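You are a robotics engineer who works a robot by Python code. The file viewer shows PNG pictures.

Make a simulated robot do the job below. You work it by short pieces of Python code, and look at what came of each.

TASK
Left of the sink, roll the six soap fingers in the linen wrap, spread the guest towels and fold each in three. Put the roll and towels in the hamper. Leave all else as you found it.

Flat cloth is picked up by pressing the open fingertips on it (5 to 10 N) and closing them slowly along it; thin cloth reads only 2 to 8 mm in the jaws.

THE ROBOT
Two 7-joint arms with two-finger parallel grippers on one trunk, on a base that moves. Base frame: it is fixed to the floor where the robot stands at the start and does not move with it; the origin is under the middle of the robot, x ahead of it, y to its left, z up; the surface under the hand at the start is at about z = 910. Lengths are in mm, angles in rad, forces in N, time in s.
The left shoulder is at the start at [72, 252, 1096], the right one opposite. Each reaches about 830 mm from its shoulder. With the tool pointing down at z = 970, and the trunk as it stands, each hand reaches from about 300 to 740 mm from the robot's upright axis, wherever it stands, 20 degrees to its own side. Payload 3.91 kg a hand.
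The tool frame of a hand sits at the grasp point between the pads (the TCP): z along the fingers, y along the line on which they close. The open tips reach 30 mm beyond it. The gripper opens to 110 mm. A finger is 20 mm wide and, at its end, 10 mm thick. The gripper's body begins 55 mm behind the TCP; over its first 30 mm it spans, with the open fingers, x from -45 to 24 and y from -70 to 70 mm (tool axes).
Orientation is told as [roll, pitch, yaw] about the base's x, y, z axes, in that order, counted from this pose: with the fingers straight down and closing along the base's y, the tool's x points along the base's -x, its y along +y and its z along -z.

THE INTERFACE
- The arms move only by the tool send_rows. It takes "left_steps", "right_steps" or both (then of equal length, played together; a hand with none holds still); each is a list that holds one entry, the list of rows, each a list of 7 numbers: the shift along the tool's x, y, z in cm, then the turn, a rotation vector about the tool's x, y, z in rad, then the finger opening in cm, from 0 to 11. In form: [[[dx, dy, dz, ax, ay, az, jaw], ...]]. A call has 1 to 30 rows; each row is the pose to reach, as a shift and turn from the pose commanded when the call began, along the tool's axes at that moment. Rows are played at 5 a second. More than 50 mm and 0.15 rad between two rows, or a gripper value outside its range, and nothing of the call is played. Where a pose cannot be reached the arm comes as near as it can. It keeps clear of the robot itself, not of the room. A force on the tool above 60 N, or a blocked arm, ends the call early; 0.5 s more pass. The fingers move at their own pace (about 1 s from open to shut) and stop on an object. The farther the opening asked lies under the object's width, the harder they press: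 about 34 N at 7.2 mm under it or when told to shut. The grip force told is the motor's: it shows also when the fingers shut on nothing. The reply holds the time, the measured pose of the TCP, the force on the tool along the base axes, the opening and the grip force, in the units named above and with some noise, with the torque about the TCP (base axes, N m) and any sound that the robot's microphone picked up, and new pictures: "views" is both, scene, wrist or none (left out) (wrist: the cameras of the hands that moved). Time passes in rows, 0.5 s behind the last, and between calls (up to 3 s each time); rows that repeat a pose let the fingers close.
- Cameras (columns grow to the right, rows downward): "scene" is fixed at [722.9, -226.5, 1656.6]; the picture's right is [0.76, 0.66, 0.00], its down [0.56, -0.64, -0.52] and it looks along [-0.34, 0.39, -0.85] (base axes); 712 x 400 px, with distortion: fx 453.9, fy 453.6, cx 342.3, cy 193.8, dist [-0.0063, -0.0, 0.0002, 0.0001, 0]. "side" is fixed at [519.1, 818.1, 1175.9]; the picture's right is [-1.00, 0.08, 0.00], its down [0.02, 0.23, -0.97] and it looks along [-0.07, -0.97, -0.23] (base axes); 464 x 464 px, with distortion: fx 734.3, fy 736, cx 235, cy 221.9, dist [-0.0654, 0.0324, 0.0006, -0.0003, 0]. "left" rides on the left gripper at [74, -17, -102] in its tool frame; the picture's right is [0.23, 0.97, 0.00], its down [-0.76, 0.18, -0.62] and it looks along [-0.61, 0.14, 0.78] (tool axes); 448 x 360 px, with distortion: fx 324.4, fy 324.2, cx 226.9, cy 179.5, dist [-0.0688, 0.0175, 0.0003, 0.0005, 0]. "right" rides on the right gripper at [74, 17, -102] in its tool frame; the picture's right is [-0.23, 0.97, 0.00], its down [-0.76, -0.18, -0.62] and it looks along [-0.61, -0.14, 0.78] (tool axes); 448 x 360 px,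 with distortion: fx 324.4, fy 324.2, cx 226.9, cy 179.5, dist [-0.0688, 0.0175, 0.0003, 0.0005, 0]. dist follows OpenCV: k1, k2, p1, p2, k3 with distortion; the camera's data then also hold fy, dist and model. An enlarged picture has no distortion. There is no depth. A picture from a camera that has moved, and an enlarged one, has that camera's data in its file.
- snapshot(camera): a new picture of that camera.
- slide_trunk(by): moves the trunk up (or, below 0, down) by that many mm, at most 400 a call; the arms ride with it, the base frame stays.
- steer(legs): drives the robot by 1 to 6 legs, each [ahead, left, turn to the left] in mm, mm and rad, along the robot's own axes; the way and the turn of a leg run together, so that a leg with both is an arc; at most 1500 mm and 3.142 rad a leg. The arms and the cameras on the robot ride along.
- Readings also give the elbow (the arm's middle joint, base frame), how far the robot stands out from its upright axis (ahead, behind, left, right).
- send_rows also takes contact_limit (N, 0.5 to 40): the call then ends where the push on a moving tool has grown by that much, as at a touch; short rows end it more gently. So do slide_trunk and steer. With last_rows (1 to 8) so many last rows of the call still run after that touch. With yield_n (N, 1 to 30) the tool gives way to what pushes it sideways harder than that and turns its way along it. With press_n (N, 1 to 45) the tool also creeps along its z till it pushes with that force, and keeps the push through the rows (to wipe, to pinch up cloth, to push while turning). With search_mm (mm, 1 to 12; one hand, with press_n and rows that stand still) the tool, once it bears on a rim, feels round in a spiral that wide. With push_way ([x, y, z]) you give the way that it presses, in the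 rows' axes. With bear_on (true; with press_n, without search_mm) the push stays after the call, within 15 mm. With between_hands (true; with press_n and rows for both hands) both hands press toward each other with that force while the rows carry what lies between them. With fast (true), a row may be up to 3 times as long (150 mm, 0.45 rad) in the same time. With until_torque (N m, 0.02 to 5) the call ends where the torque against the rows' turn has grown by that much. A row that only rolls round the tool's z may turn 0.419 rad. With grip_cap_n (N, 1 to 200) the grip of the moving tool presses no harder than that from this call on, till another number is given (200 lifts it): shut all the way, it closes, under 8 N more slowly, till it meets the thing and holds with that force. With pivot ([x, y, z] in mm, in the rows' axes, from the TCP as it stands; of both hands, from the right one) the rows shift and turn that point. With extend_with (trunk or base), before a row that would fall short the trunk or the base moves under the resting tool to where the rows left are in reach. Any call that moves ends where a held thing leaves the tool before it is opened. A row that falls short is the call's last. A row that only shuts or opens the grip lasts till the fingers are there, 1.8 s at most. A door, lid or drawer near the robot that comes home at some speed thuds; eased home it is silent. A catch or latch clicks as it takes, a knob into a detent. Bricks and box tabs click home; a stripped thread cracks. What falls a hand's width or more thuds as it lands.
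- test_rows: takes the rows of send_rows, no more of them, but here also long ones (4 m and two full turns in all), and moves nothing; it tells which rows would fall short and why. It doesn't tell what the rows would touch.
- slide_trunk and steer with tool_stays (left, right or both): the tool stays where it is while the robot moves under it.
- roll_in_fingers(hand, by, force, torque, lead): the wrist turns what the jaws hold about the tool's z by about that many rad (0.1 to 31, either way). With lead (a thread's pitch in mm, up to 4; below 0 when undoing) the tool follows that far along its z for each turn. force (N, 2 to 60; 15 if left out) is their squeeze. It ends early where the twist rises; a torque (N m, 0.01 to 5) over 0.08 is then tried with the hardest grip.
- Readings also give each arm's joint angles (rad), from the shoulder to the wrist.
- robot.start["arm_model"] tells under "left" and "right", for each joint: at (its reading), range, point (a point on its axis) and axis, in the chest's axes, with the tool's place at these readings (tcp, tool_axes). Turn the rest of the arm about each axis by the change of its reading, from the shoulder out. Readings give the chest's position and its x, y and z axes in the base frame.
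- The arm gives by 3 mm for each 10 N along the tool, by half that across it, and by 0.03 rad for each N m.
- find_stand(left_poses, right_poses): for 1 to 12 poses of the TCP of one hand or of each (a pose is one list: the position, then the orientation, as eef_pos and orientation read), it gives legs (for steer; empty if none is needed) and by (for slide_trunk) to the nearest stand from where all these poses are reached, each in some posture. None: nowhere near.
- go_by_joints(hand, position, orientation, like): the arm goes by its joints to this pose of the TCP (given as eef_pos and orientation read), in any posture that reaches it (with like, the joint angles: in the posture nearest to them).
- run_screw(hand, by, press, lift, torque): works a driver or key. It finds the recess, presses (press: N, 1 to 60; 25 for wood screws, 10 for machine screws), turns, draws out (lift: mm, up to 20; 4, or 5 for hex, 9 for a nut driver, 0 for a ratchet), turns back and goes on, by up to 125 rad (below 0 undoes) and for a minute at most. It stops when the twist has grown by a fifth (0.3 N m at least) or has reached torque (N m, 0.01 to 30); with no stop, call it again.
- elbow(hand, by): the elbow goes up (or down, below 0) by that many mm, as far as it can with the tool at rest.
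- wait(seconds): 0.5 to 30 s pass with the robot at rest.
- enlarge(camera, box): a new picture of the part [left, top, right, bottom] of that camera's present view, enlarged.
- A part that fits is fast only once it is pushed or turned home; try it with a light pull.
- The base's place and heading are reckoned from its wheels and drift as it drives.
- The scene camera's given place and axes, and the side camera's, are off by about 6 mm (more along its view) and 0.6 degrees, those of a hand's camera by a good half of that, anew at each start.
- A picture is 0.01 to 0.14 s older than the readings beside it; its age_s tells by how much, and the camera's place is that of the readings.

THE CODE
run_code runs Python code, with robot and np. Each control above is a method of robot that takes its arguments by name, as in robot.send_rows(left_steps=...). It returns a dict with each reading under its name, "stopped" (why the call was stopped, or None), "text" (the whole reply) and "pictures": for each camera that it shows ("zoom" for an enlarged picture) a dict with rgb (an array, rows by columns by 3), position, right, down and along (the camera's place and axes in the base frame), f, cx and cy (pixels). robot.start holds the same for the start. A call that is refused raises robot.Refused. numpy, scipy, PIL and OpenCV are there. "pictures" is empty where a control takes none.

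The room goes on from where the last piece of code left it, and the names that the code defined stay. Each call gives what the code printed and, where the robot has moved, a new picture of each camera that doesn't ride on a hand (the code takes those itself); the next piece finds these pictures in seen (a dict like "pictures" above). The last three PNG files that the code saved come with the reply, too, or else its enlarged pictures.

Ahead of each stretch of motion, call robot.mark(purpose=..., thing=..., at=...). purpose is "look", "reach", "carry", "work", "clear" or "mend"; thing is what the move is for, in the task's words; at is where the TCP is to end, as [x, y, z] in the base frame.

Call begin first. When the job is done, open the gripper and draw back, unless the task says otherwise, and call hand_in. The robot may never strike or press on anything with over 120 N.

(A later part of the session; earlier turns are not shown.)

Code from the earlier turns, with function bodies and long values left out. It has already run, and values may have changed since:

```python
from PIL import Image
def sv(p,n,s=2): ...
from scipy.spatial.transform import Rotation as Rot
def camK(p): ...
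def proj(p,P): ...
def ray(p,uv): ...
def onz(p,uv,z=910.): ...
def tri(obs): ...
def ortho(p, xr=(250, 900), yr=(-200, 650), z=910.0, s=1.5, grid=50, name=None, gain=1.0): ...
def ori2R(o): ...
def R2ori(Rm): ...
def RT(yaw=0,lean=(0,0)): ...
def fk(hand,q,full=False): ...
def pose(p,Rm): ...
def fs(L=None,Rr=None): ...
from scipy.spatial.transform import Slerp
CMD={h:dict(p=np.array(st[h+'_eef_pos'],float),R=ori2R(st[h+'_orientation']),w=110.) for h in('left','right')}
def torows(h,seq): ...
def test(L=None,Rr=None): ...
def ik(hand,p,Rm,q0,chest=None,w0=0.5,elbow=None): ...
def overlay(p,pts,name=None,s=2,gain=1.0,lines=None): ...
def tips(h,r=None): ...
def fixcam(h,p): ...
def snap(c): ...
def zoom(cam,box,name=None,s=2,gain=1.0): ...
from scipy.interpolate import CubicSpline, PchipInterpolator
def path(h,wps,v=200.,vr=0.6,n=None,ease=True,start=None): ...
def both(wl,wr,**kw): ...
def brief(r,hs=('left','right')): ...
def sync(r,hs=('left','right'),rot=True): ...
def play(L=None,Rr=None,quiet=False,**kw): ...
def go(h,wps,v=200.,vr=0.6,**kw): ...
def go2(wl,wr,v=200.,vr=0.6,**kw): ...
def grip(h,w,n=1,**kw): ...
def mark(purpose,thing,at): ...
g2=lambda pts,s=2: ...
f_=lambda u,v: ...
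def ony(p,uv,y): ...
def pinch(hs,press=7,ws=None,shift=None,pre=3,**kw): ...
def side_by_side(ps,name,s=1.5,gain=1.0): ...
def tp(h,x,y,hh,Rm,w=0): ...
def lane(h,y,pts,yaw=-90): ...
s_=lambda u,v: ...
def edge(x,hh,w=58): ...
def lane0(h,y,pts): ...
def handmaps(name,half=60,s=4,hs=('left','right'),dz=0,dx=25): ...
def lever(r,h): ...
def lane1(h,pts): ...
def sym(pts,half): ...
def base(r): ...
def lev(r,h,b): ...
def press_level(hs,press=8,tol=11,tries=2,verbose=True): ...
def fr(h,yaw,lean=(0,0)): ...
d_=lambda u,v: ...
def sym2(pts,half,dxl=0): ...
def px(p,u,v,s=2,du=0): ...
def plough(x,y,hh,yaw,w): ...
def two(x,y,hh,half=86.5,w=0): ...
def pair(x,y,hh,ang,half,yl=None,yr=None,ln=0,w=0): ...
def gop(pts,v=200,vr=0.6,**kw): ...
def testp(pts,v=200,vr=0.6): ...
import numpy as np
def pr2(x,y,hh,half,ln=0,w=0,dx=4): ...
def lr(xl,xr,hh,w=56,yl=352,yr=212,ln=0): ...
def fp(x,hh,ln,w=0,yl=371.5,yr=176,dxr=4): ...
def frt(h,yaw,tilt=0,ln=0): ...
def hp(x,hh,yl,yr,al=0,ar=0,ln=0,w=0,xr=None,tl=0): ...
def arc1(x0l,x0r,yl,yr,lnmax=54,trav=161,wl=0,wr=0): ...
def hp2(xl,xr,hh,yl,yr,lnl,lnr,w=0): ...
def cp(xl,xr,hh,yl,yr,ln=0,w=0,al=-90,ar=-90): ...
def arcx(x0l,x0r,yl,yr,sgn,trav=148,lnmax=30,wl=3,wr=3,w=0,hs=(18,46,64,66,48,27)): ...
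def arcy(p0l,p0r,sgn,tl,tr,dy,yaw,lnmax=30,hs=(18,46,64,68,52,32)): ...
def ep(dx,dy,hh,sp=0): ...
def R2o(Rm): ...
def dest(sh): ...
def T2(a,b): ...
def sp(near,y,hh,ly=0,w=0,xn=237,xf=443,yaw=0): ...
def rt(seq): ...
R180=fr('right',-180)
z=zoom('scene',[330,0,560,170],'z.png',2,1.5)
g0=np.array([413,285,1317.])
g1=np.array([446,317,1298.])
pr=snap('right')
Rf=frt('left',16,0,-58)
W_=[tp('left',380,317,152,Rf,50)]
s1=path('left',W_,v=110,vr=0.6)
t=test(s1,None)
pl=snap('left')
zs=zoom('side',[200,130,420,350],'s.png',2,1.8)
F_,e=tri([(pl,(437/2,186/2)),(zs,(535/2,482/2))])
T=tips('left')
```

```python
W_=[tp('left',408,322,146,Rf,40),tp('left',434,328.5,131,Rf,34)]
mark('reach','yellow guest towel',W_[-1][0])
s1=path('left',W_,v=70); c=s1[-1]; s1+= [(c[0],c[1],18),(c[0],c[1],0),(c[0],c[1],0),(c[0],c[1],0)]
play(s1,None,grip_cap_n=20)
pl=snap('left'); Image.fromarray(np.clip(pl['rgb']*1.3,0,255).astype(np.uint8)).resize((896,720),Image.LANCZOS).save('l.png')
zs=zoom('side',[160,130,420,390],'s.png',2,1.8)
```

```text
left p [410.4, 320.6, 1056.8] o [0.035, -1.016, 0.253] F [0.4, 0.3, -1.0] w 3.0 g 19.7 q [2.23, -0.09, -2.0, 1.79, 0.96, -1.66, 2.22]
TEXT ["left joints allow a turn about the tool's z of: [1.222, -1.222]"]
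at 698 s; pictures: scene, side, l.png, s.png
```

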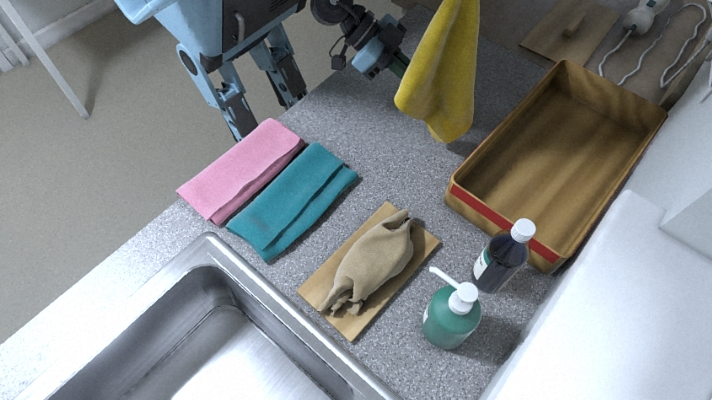

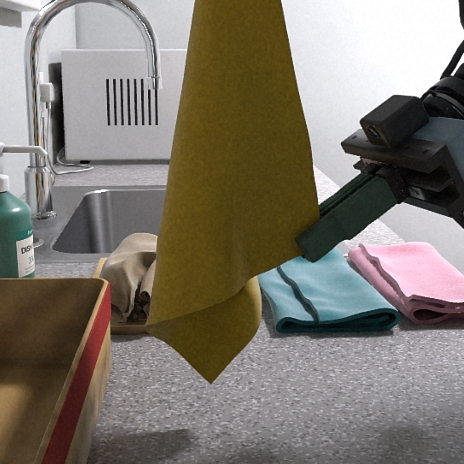

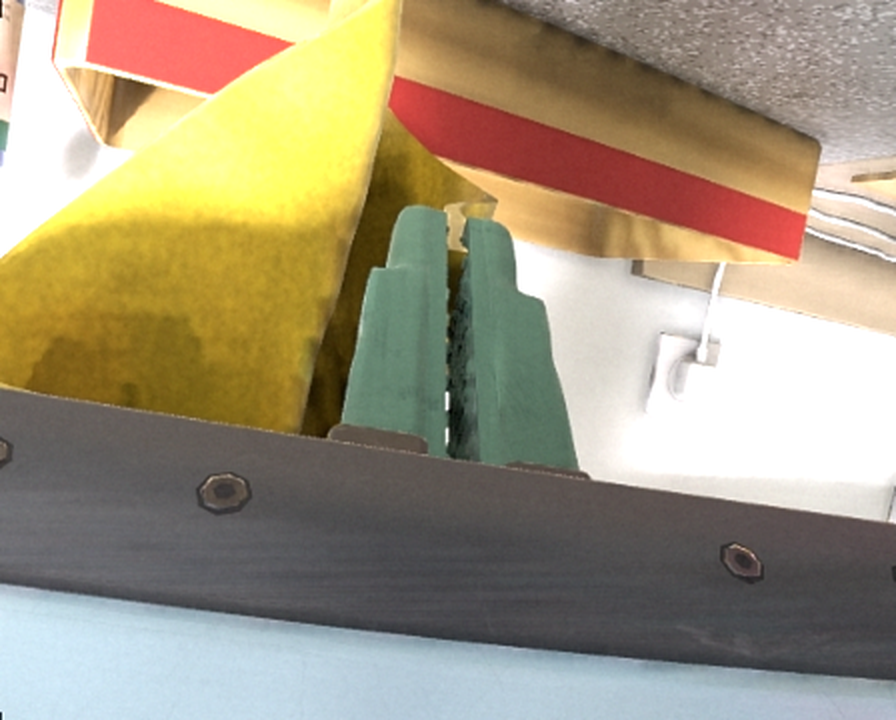

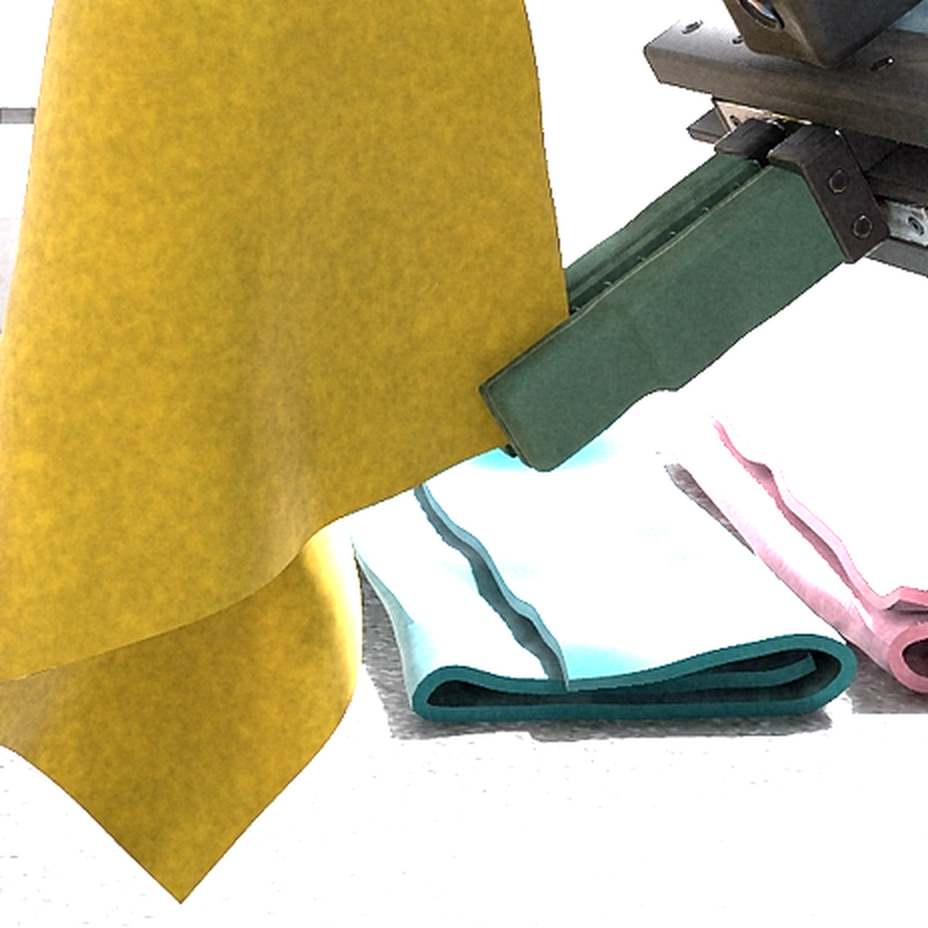

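```python
L_=[tp('left',448,400,150,frt('left',-20,0,-42),0),tp('left',465,462,145,frt('left',-58,0,-28),0),tp('left',475,492,130,frt('left',-88,0,-22),0),tp('left',470,488,120,frt('left',-90,0,-20),0),tp('left',465,485,110,frt('left',-90,0,-20),0)]
R_=[tp('right',440,315,362,R180,0),tp('right',392,320,305,R180,0),tp('right',325,325,218,R180,0),tp('right',285,338,120,R180,0),tp('right',288,345,50,R180,0)]
def sync_path(L_,R_,ns):
    A=[];B=[];sl=None;sr=None
    Pl=[(CMD['left']['p'],CMD['left']['R'],CMD['left']['w'])]+L_; Pr=[(CMD['right']['p'],CMD['right']['R'],CMD['right']['w'])]+R_
    T=np.r_[0,np.cumsum(ns)]; N=T[-1]; sp_=np.ones(N); sp_[0]=.6; sp_[-1]=.5; t=np.cumsum(sp_)/sp_.sum()*N; t=np.clip(t,0,N)
    out=[]
    for P in (Pl,Pr):
        fp_=PchipInterpolator(T,np.array([p[0] for p in P],float)); sl=Slerp(T,Rot.from_matrix(np.array([p[1] for p in P])))
        out.append([(fp_(x),sl(x).as_matrix(),float(np.interp(x,T,[p[2] for p in P]))) for x in t])
    return out
A_,B_=sync_path(L_,R_,[6,6,5,3,3])
d=[np.linalg.norm((a[0]+a[1][:,2]*30)-(b[0]+b[1][:,2]*30+[-6,3,-4])) for a,b in zip(A_,B_)]
print(np.round(d)); t=test(A_,B_); print(t[:400])
if t.startswith('every') and max(d)<259:
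    mark('work','yellow guest towel',L_[-1][0]); play(A_,B_)
z=zoom('scene',[310,10,540,180],'z.png',2,1.4)
zs=zoom('side',[100,200,464,464],'s.png',2,1.5)
```

```text
[251. 245. 239. 234. 230. 228. 228. 227. 227. 226. 226. 226. 228. 233. 238. 242. 243. 242. 242. 240. 238. 237. 236.]
every row is in reach
left p [465.1, 494.7, 1048.2] o [0.0, -0.328, -1.569] F [0.5, -0.1, -0.9] w 2.9 g 19.2 q [2.16, 0.6, -1.88, 1.51, 2.02, -1.18, -0.77]
right p [288.0, 345.9, 992.9] o [0.009, 0.003, 3.142] F [0.2, -0.5, 0.0] w 4.3 g 18.2 q [2.43, 0.1, -2.16, 1.94, -1.19, 0.95, 1.56]
TEXT ["left joints allow a turn about the tool's z of: [2.269, -4.014]", "right joints allow a turn about the tool's z of: [1.745, -4.538]"]
at 703 s; pictures: scene, side, z.png, s.png
```

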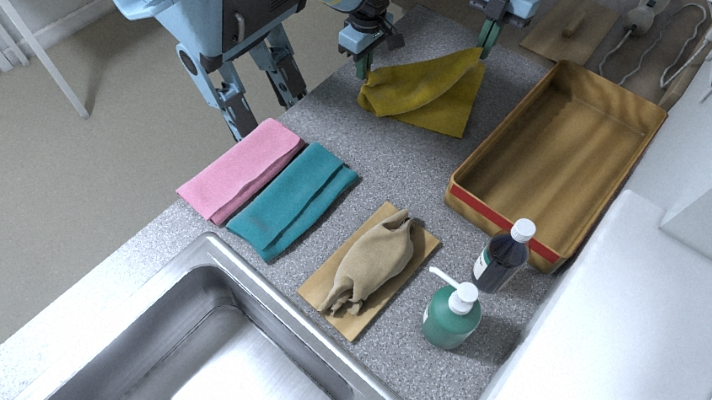

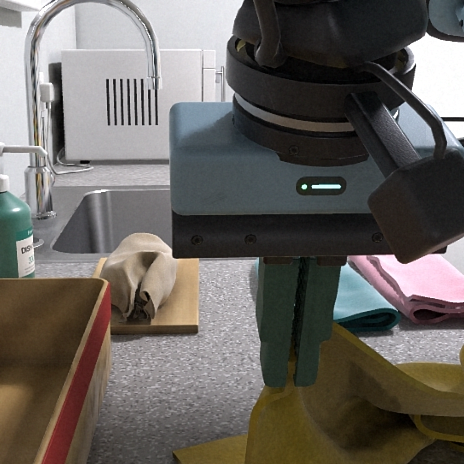

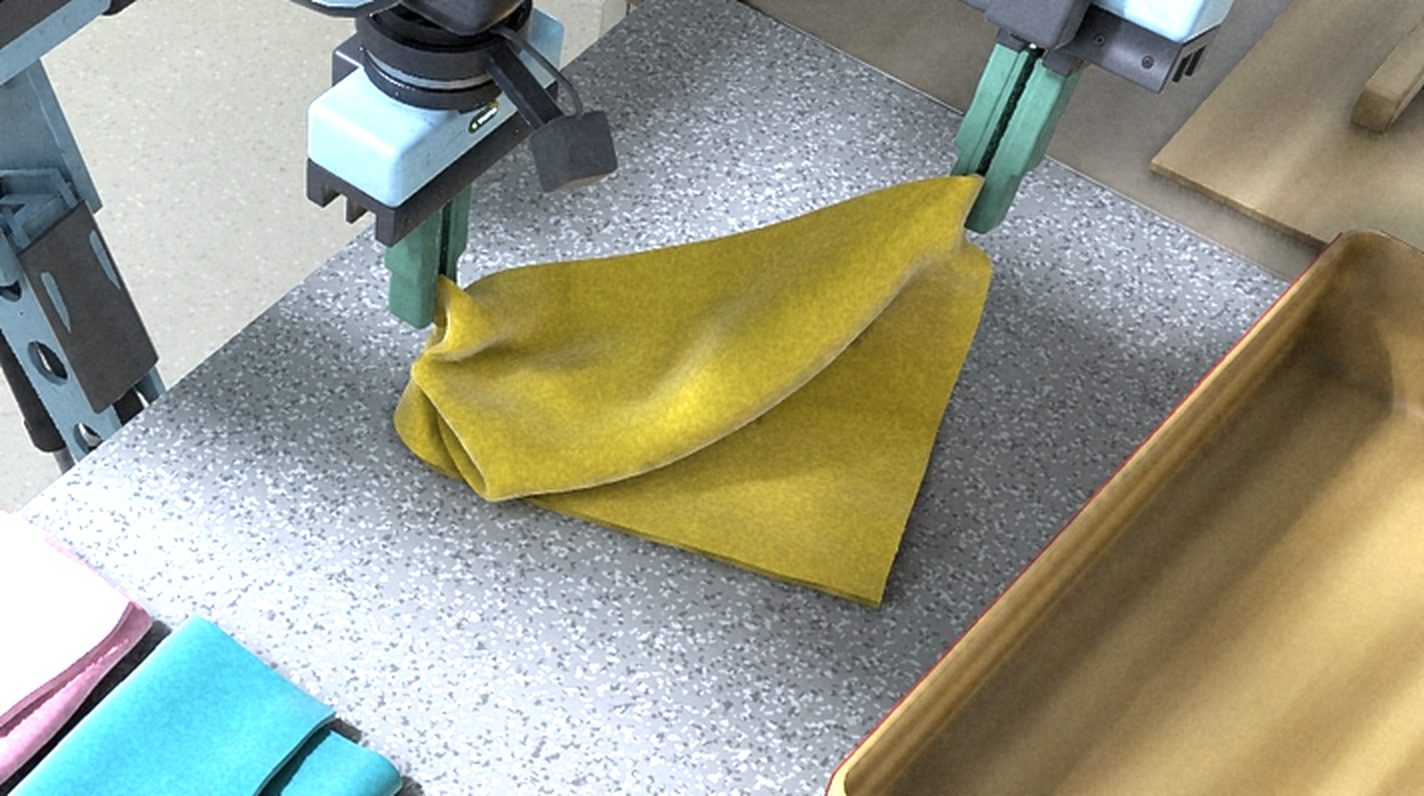

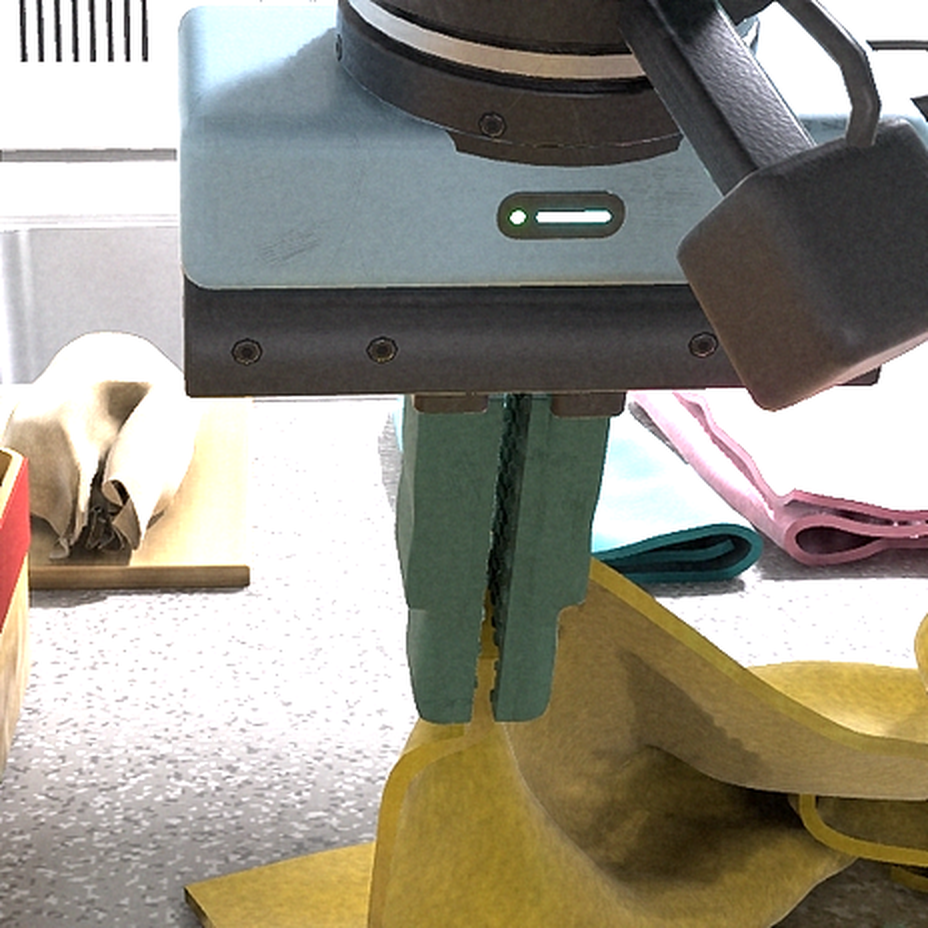

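```python
H_,h1,h2=[onz(z,(u/2,v/2),914)[0] for u,v in ((880,604),(915,500),(640,540))]; print(H_,h1,h2)
dh=(h1-H_)[:2]; dh/=np.linalg.norm(dh); ang=np.degrees(np.arctan2(-dh[0],dh[1])); print(dh,ang)
nin=np.array([-dh[1],dh[0]])
c=H_[:2]+[6,-3]+dh*20+nin*13; print(c)
Rh=fr('right',-90+ang,tuple(-nin*2))
W_=[tp('right',286,343,55,R180,30),tp('right',300,335,95,fr('right',-165),36),tp('right',410,325,95,fr('right',-115),34),tp('right',c[0],c[1],30,Rh,34)]
s1=path('right',W_,v=170,vr=0.75); t=test(None,s1); print(len(s1),t[:300])
mark('reach','yellow guest towel',W_[-1][0])
if t.startswith('every'): play(None,s1)
o=handmaps('hm.png',half=60,s=6,hs=('right',),dx=0,dz=3); print(tips('right'))
z=zoom('scene',[310,10,540,180],'z.png',2,1.4)
```

```text
[524.55 377.86 914.  ] [503.35 439.37 914.  ] [422.2  337.61 914.  ]
[-0.33  0.95] 19.013922399240897
[511.74 389.53]
16 every row is in reach
right p [512.5, 389.9, 973.4] o [-0.04, -0.009, -1.248] F [-0.1, -0.1, 0.3] w 33.3 g 0.0 q [1.93, -0.24, -1.91, 0.53, -1.25, 1.46, -1.15]
TEXT ["right joints allow a turn about the tool's z of: [4.189, -1.745]"]
[[524.06 404.02 942.67]
 [492.5  393.47 944.  ]
 [530.4  385.05 942.85]
 [498.84 374.51 944.18]]
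at 707 s; pictures: scene, side, hm.png, z.png
```

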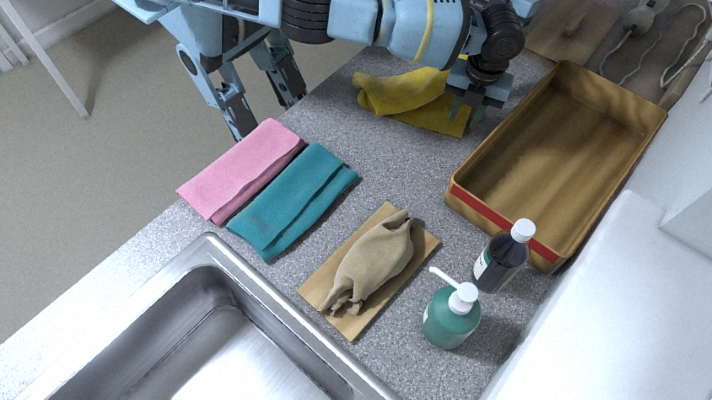

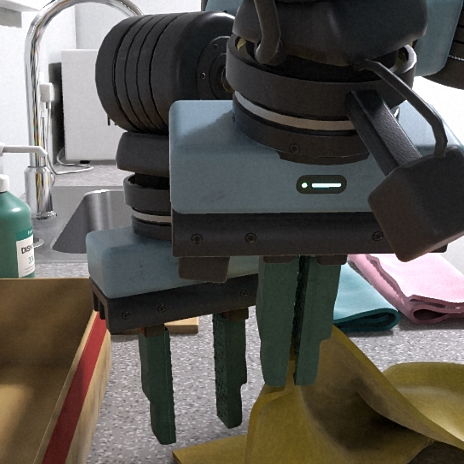

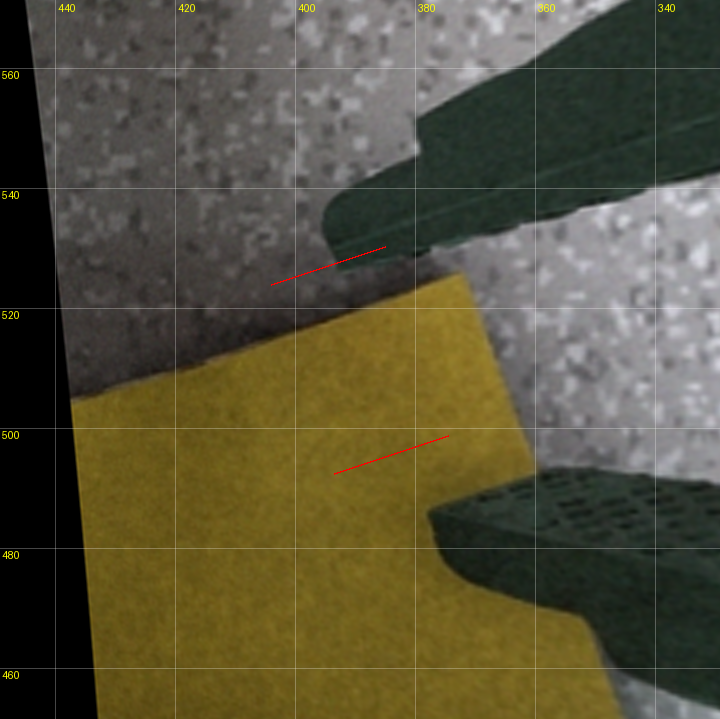

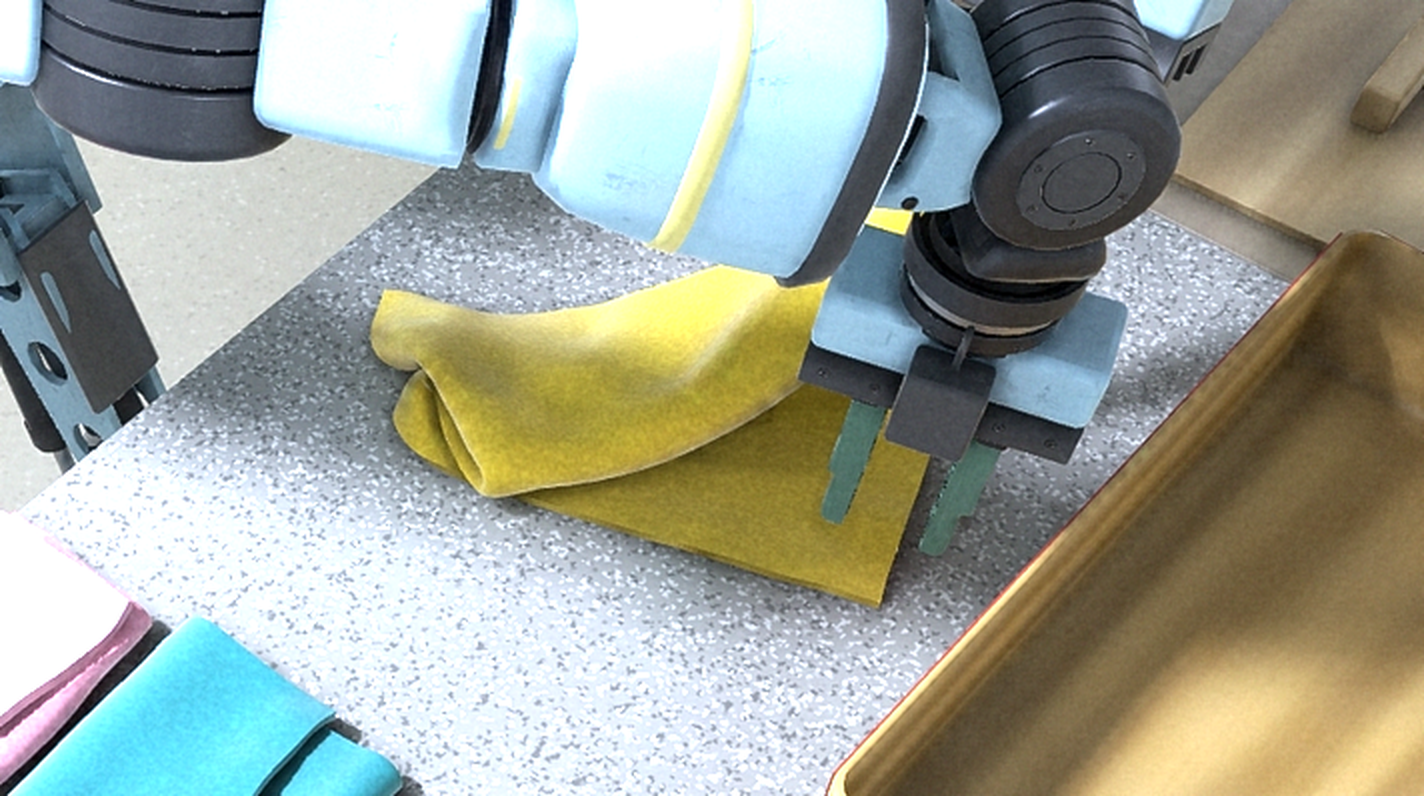

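```python
W_=[tp('right',507.5,385.5,6,Rh,34)]
s1=path('right',W_+[tp('right',507.5,385.5,0,Rh,34)],v=60); t=test(None,s1); print(t[:300])
if t.startswith('every'):
    mark('reach','yellow guest towel',W_[-1][0]); go('right',W_,v=60,quiet=True); print(tips('right'))
    r=pinch(['right'],press=8,cap=20,shift={'right':(nin[0]*14,nin[1]*14,0)})
pr=snap('right'); Image.fromarray(np.clip(pr['rgb']*1.5,0,255).astype(np.uint8)).resize((896,720),Image.LANCZOS).save('r.png')
print(tips('left').mean(0),tips('right').mean(0))
```

```text
every row is in reach
[[520.24 399.6  918.36]
 [488.74 388.9  919.65]
 [526.68 380.67 918.6 ]
 [495.17 369.97 919.89]]
right p [496.3, 381.6, 945.4] o [-0.037, -0.012, -1.246] F [1.3, 0.3, 7.6] w 4.6 g 20.9 q [1.92, -0.14, -1.93, 0.75, -1.28, 1.38, -1.04]
TEXT ["right joints allow a turn about the tool's z of: [4.014, -1.92]"]
[ 465.08  484.98 1019.92] [495.36 380.9  915.42]
at 711 s; pictures: scene, side, r.png
```

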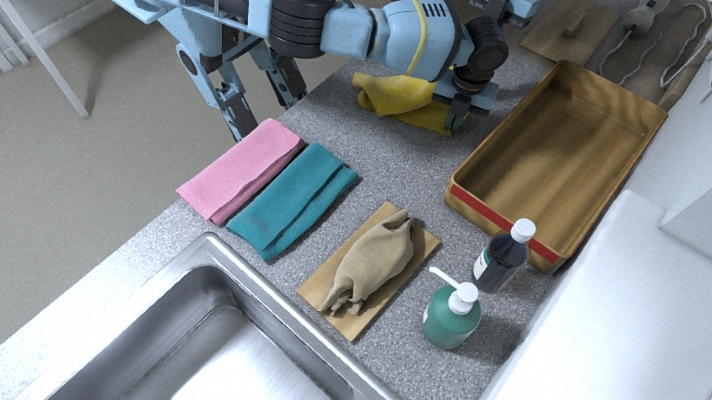

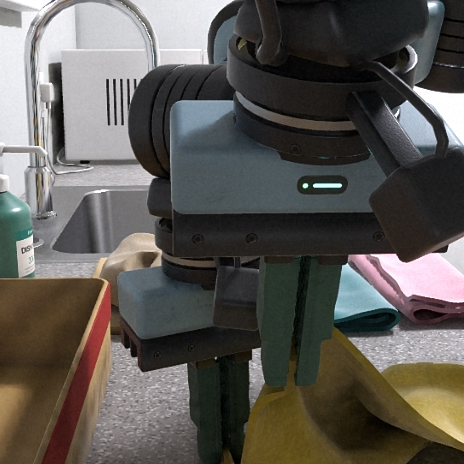

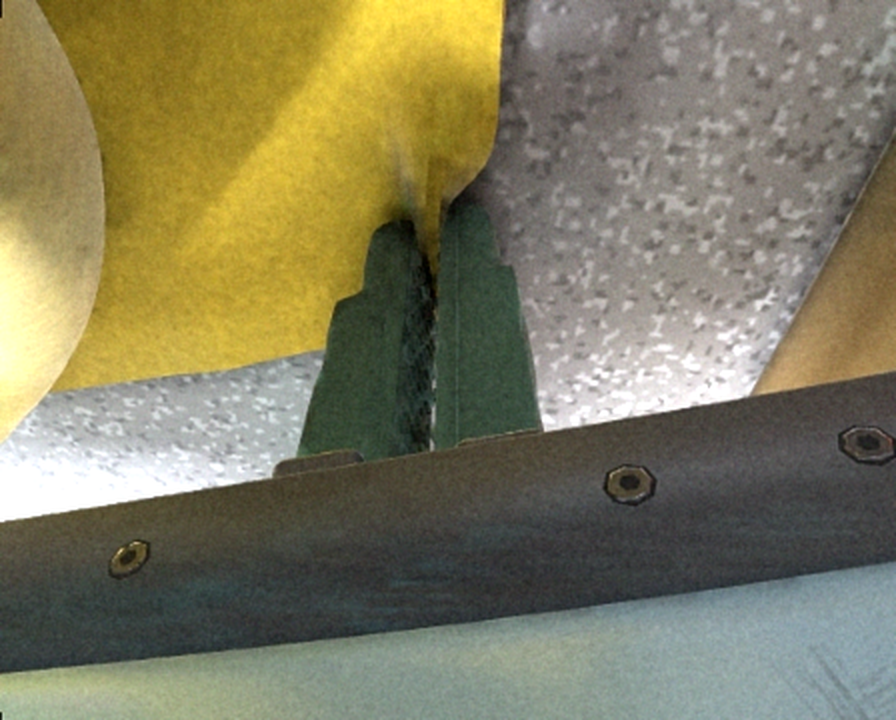

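```python
def yp(x,hh,yl=425,yr=220,lnl=-38,dl=14,ln=0,w=0,ar=-90,xr=None): return (tp('left',x,yl,hh+dl,fr('left',-90,(ln,-lnl)),w),tp('right',x+6 if xr is None else xr,yr,hh,fr('right',ar,(ln,0)),w))
print(np.round(yp(0,0)[0][1][:,2],2))
U=[yp(460,40,480,345,-24,80,ar=-75,xr=485),yp(420,150,450,265,-32,30,ar=-85,xr=435),yp(340,270,428,223),yp(270,325)]
for x in (250,235,220):
    for ln in (0,15):
        V=U[:3]+[yp(x+25,330,ln=ln),yp(x,312,ln=ln),yp(x+8,270,ln=ln)]
        print(x,ln,testp(V,v=200)[1][:260])
```

```text
[ 0.  -0.6 -0.8]
250 0 every row is in reach
250 15 every row is in reach
235 0 every row is in reach
235 15 every row is in reach
220 0 every row is in reach
220 15 every row is in reach
at 711 s; pictures: scene, side
```

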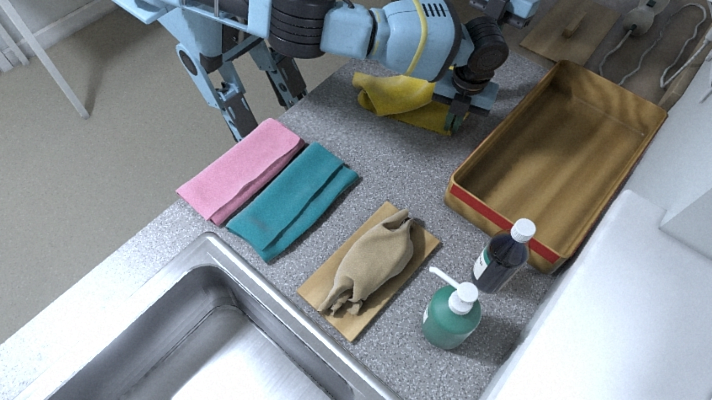

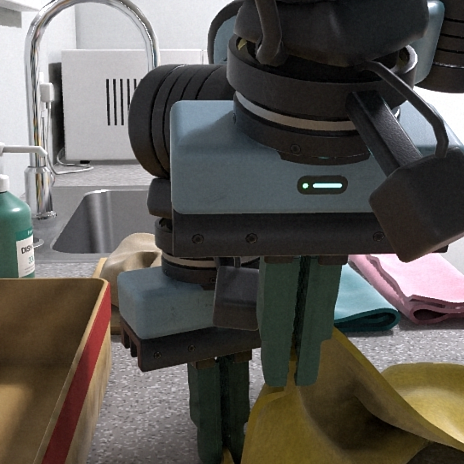

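```python
U=[yp(460,40,480,345,-24,80,ar=-75,xr=485),yp(425,150,452,266,-32,30,ar=-85,xr=440),yp(365,270,430,225),yp(325,338,428,222)]
print(testp(U,v=170))
mark('work','yellow guest towel',U[-1][0][0])
gop(U,v=170)
z=zoom('scene',[270,0,500,170],'z.png',2,1.4)
pl=snap('left');pr=snap('right')
Image.fromarray(np.clip(np.hstack([pl['rgb'],pr['rgb']])*1.1,0,255).astype(np.uint8)).resize((1792,720),Image.LANCZOS).save('r.png')
```

```text
(14, 'every row is in reach')
left p [325.6, 445.8, 1286.1] o [-0.003, -0.646, -1.564] F [0.2, -0.5, -1.0] w 2.9 g 19.2 q [2.48, 0.77, -1.58, 1.84, 2.36, -1.24, -0.44]
right p [327.8, 223.7, 1278.5] o [0.002, -0.01, -1.574] F [-0.2, 0.1, 0.0] w 4.5 g 20.4 q [2.65, 0.52, -1.73, 1.68, -0.92, 1.73, -0.41]
TEXT ["left joints allow a turn about the tool's z of: [2.793, -3.84]", "right joints allow a turn about the tool's z of: [3.491, -2.618]"]
at 717 s; pictures: scene, side, z.png, r.png
```

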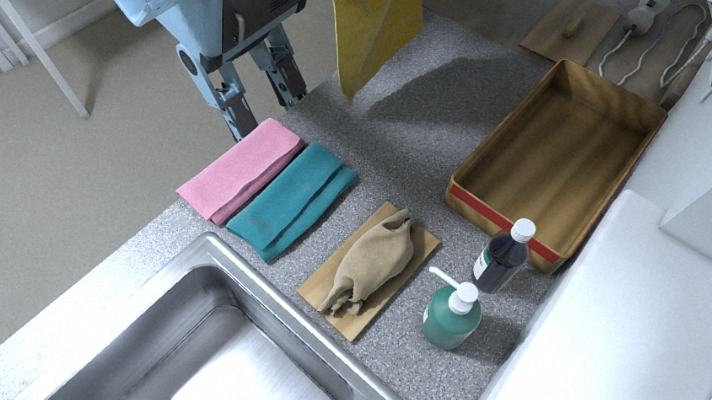

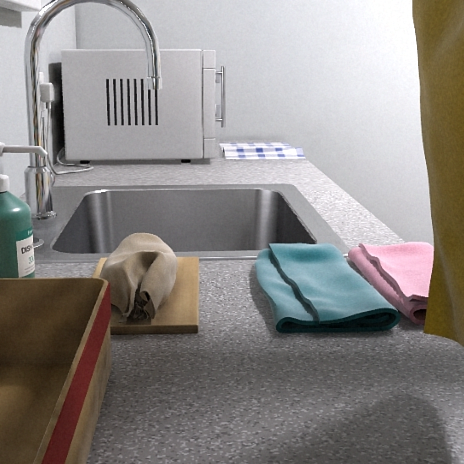

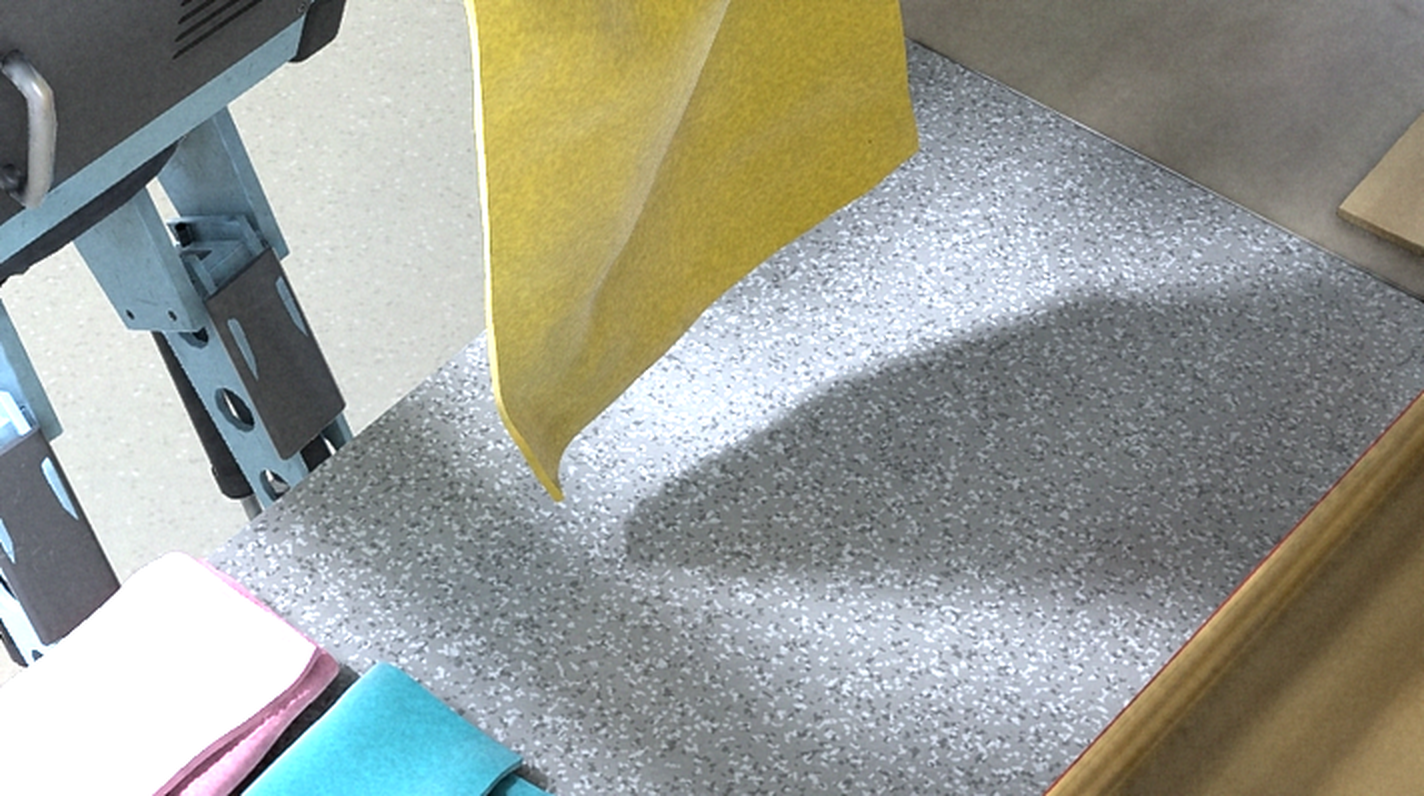

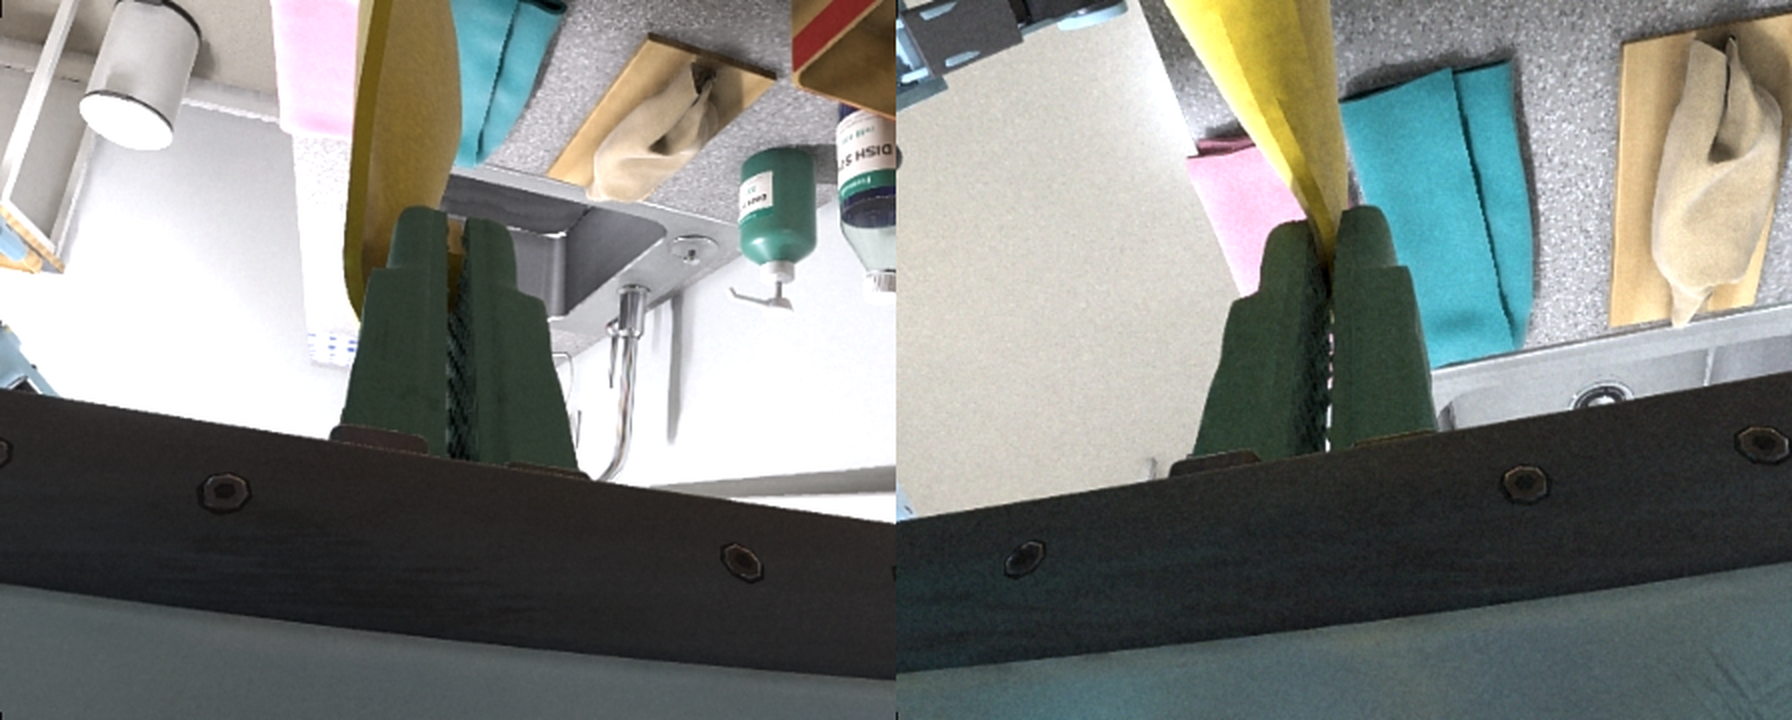

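```python
def onx(p,uv,x):
    c,D=ray(p,[uv]); D=D[0]; return c+D*(x-c[0])/D[0]
for nm,uv in (('R',(560,500)),('Rk',(497,395)),('M',(720,295)),('L',(918,150))):
    print(nm,[np.round(onx(z,(uv[0]/2,uv[1]/2),x)).tolist() for x in (305,320,335)])
zs=zoom('side',[300,0,464,400],'s.png',2,1.6)
print(np.round(tri([(z,(280,250)),(snap('side'),(423,332))])[0]))
```

```text
R [[305.0, 288.0, 928.0], [320.0, 270.0, 954.0], [335.0, 251.0, 980.0]]
Rk [[305.0, 246.0, 1026.0], [320.0, 229.0, 1049.0], [335.0, 212.0, 1071.0]]
M [[305.0, 401.0, 972.0], [320.0, 378.0, 996.0], [335.0, 356.0, 1021.0]]
L [[305.0, 563.0, 954.0], [320.0, 535.0, 979.0], [335.0, 507.0, 1004.0]]
[322. 270. 953.]
at 718 s; pictures: s.png
```

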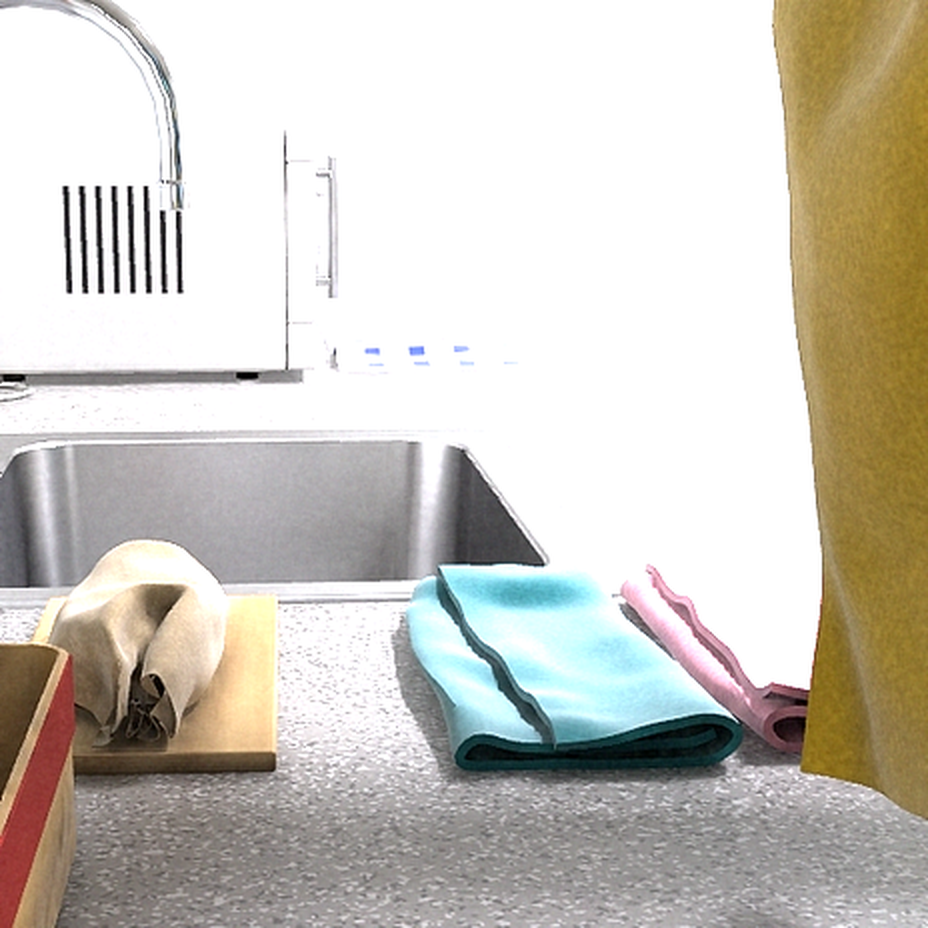

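```python
def yq(x,hh,f,lnl=-48,w=0,yl=428,yr=222): return (tp('left',x-24*f,yl,max(hh-24*(1-f),9),fr('left',-90,(0,-lnl)),w),tp('right',x+6,yr,hh,fr('right',-90),w))
D1=[yq(262,334,0),yq(218,312,0)]
D2=[yq(216,285,0),yq(236,245,0),yq(300,185,.1),yq(385,112,.3),yq(460,48,.6),yq(503,16,.9),yq(513,6,1)]
print(testp(D1+D2,v=150))
mark('work','yellow guest towel',D2[-1][1][0])
gop(D1,v=90,quiet=True)
gop(D2,v=140)
z=zoom('scene',[270,20,510,200],'z.png',2,1.4)
pl=snap('left');pr=snap('right')
Image.fromarray(np.clip(np.hstack([pl['rgb'],pr['rgb']])*1.2,0,255).astype(np.uint8)).resize((1792,720),Image.LANCZOS).save('r.png')
zs=zoom('side',[100,250,464,464],'s.png',2,1.6)
```

```text
(20, 'every row is in reach')
left p [489.0, 448.9, 939.8] o [-0.003, -0.824, -1.566] F [0.4, -1.5, -0.2] w 2.9 g 19.6 q [1.72, 0.59, -1.68, 1.31, 2.26, -0.87, -1.21]
right p [520.5, 220.4, 951.6] o [0.0, -0.012, -1.576] F [-0.3, 0.6, -0.1] w 4.5 g 20.6 q [1.99, 0.28, -1.94, 1.1, -1.35, 1.31, -0.79]
TEXT ["left joints allow a turn about the tool's z of: [1.92, -4.538]", "right joints allow a turn about the tool's z of: [4.014, -2.094]"]
at 725 s; pictures: scene, side, z.png, r.png, s.png
```

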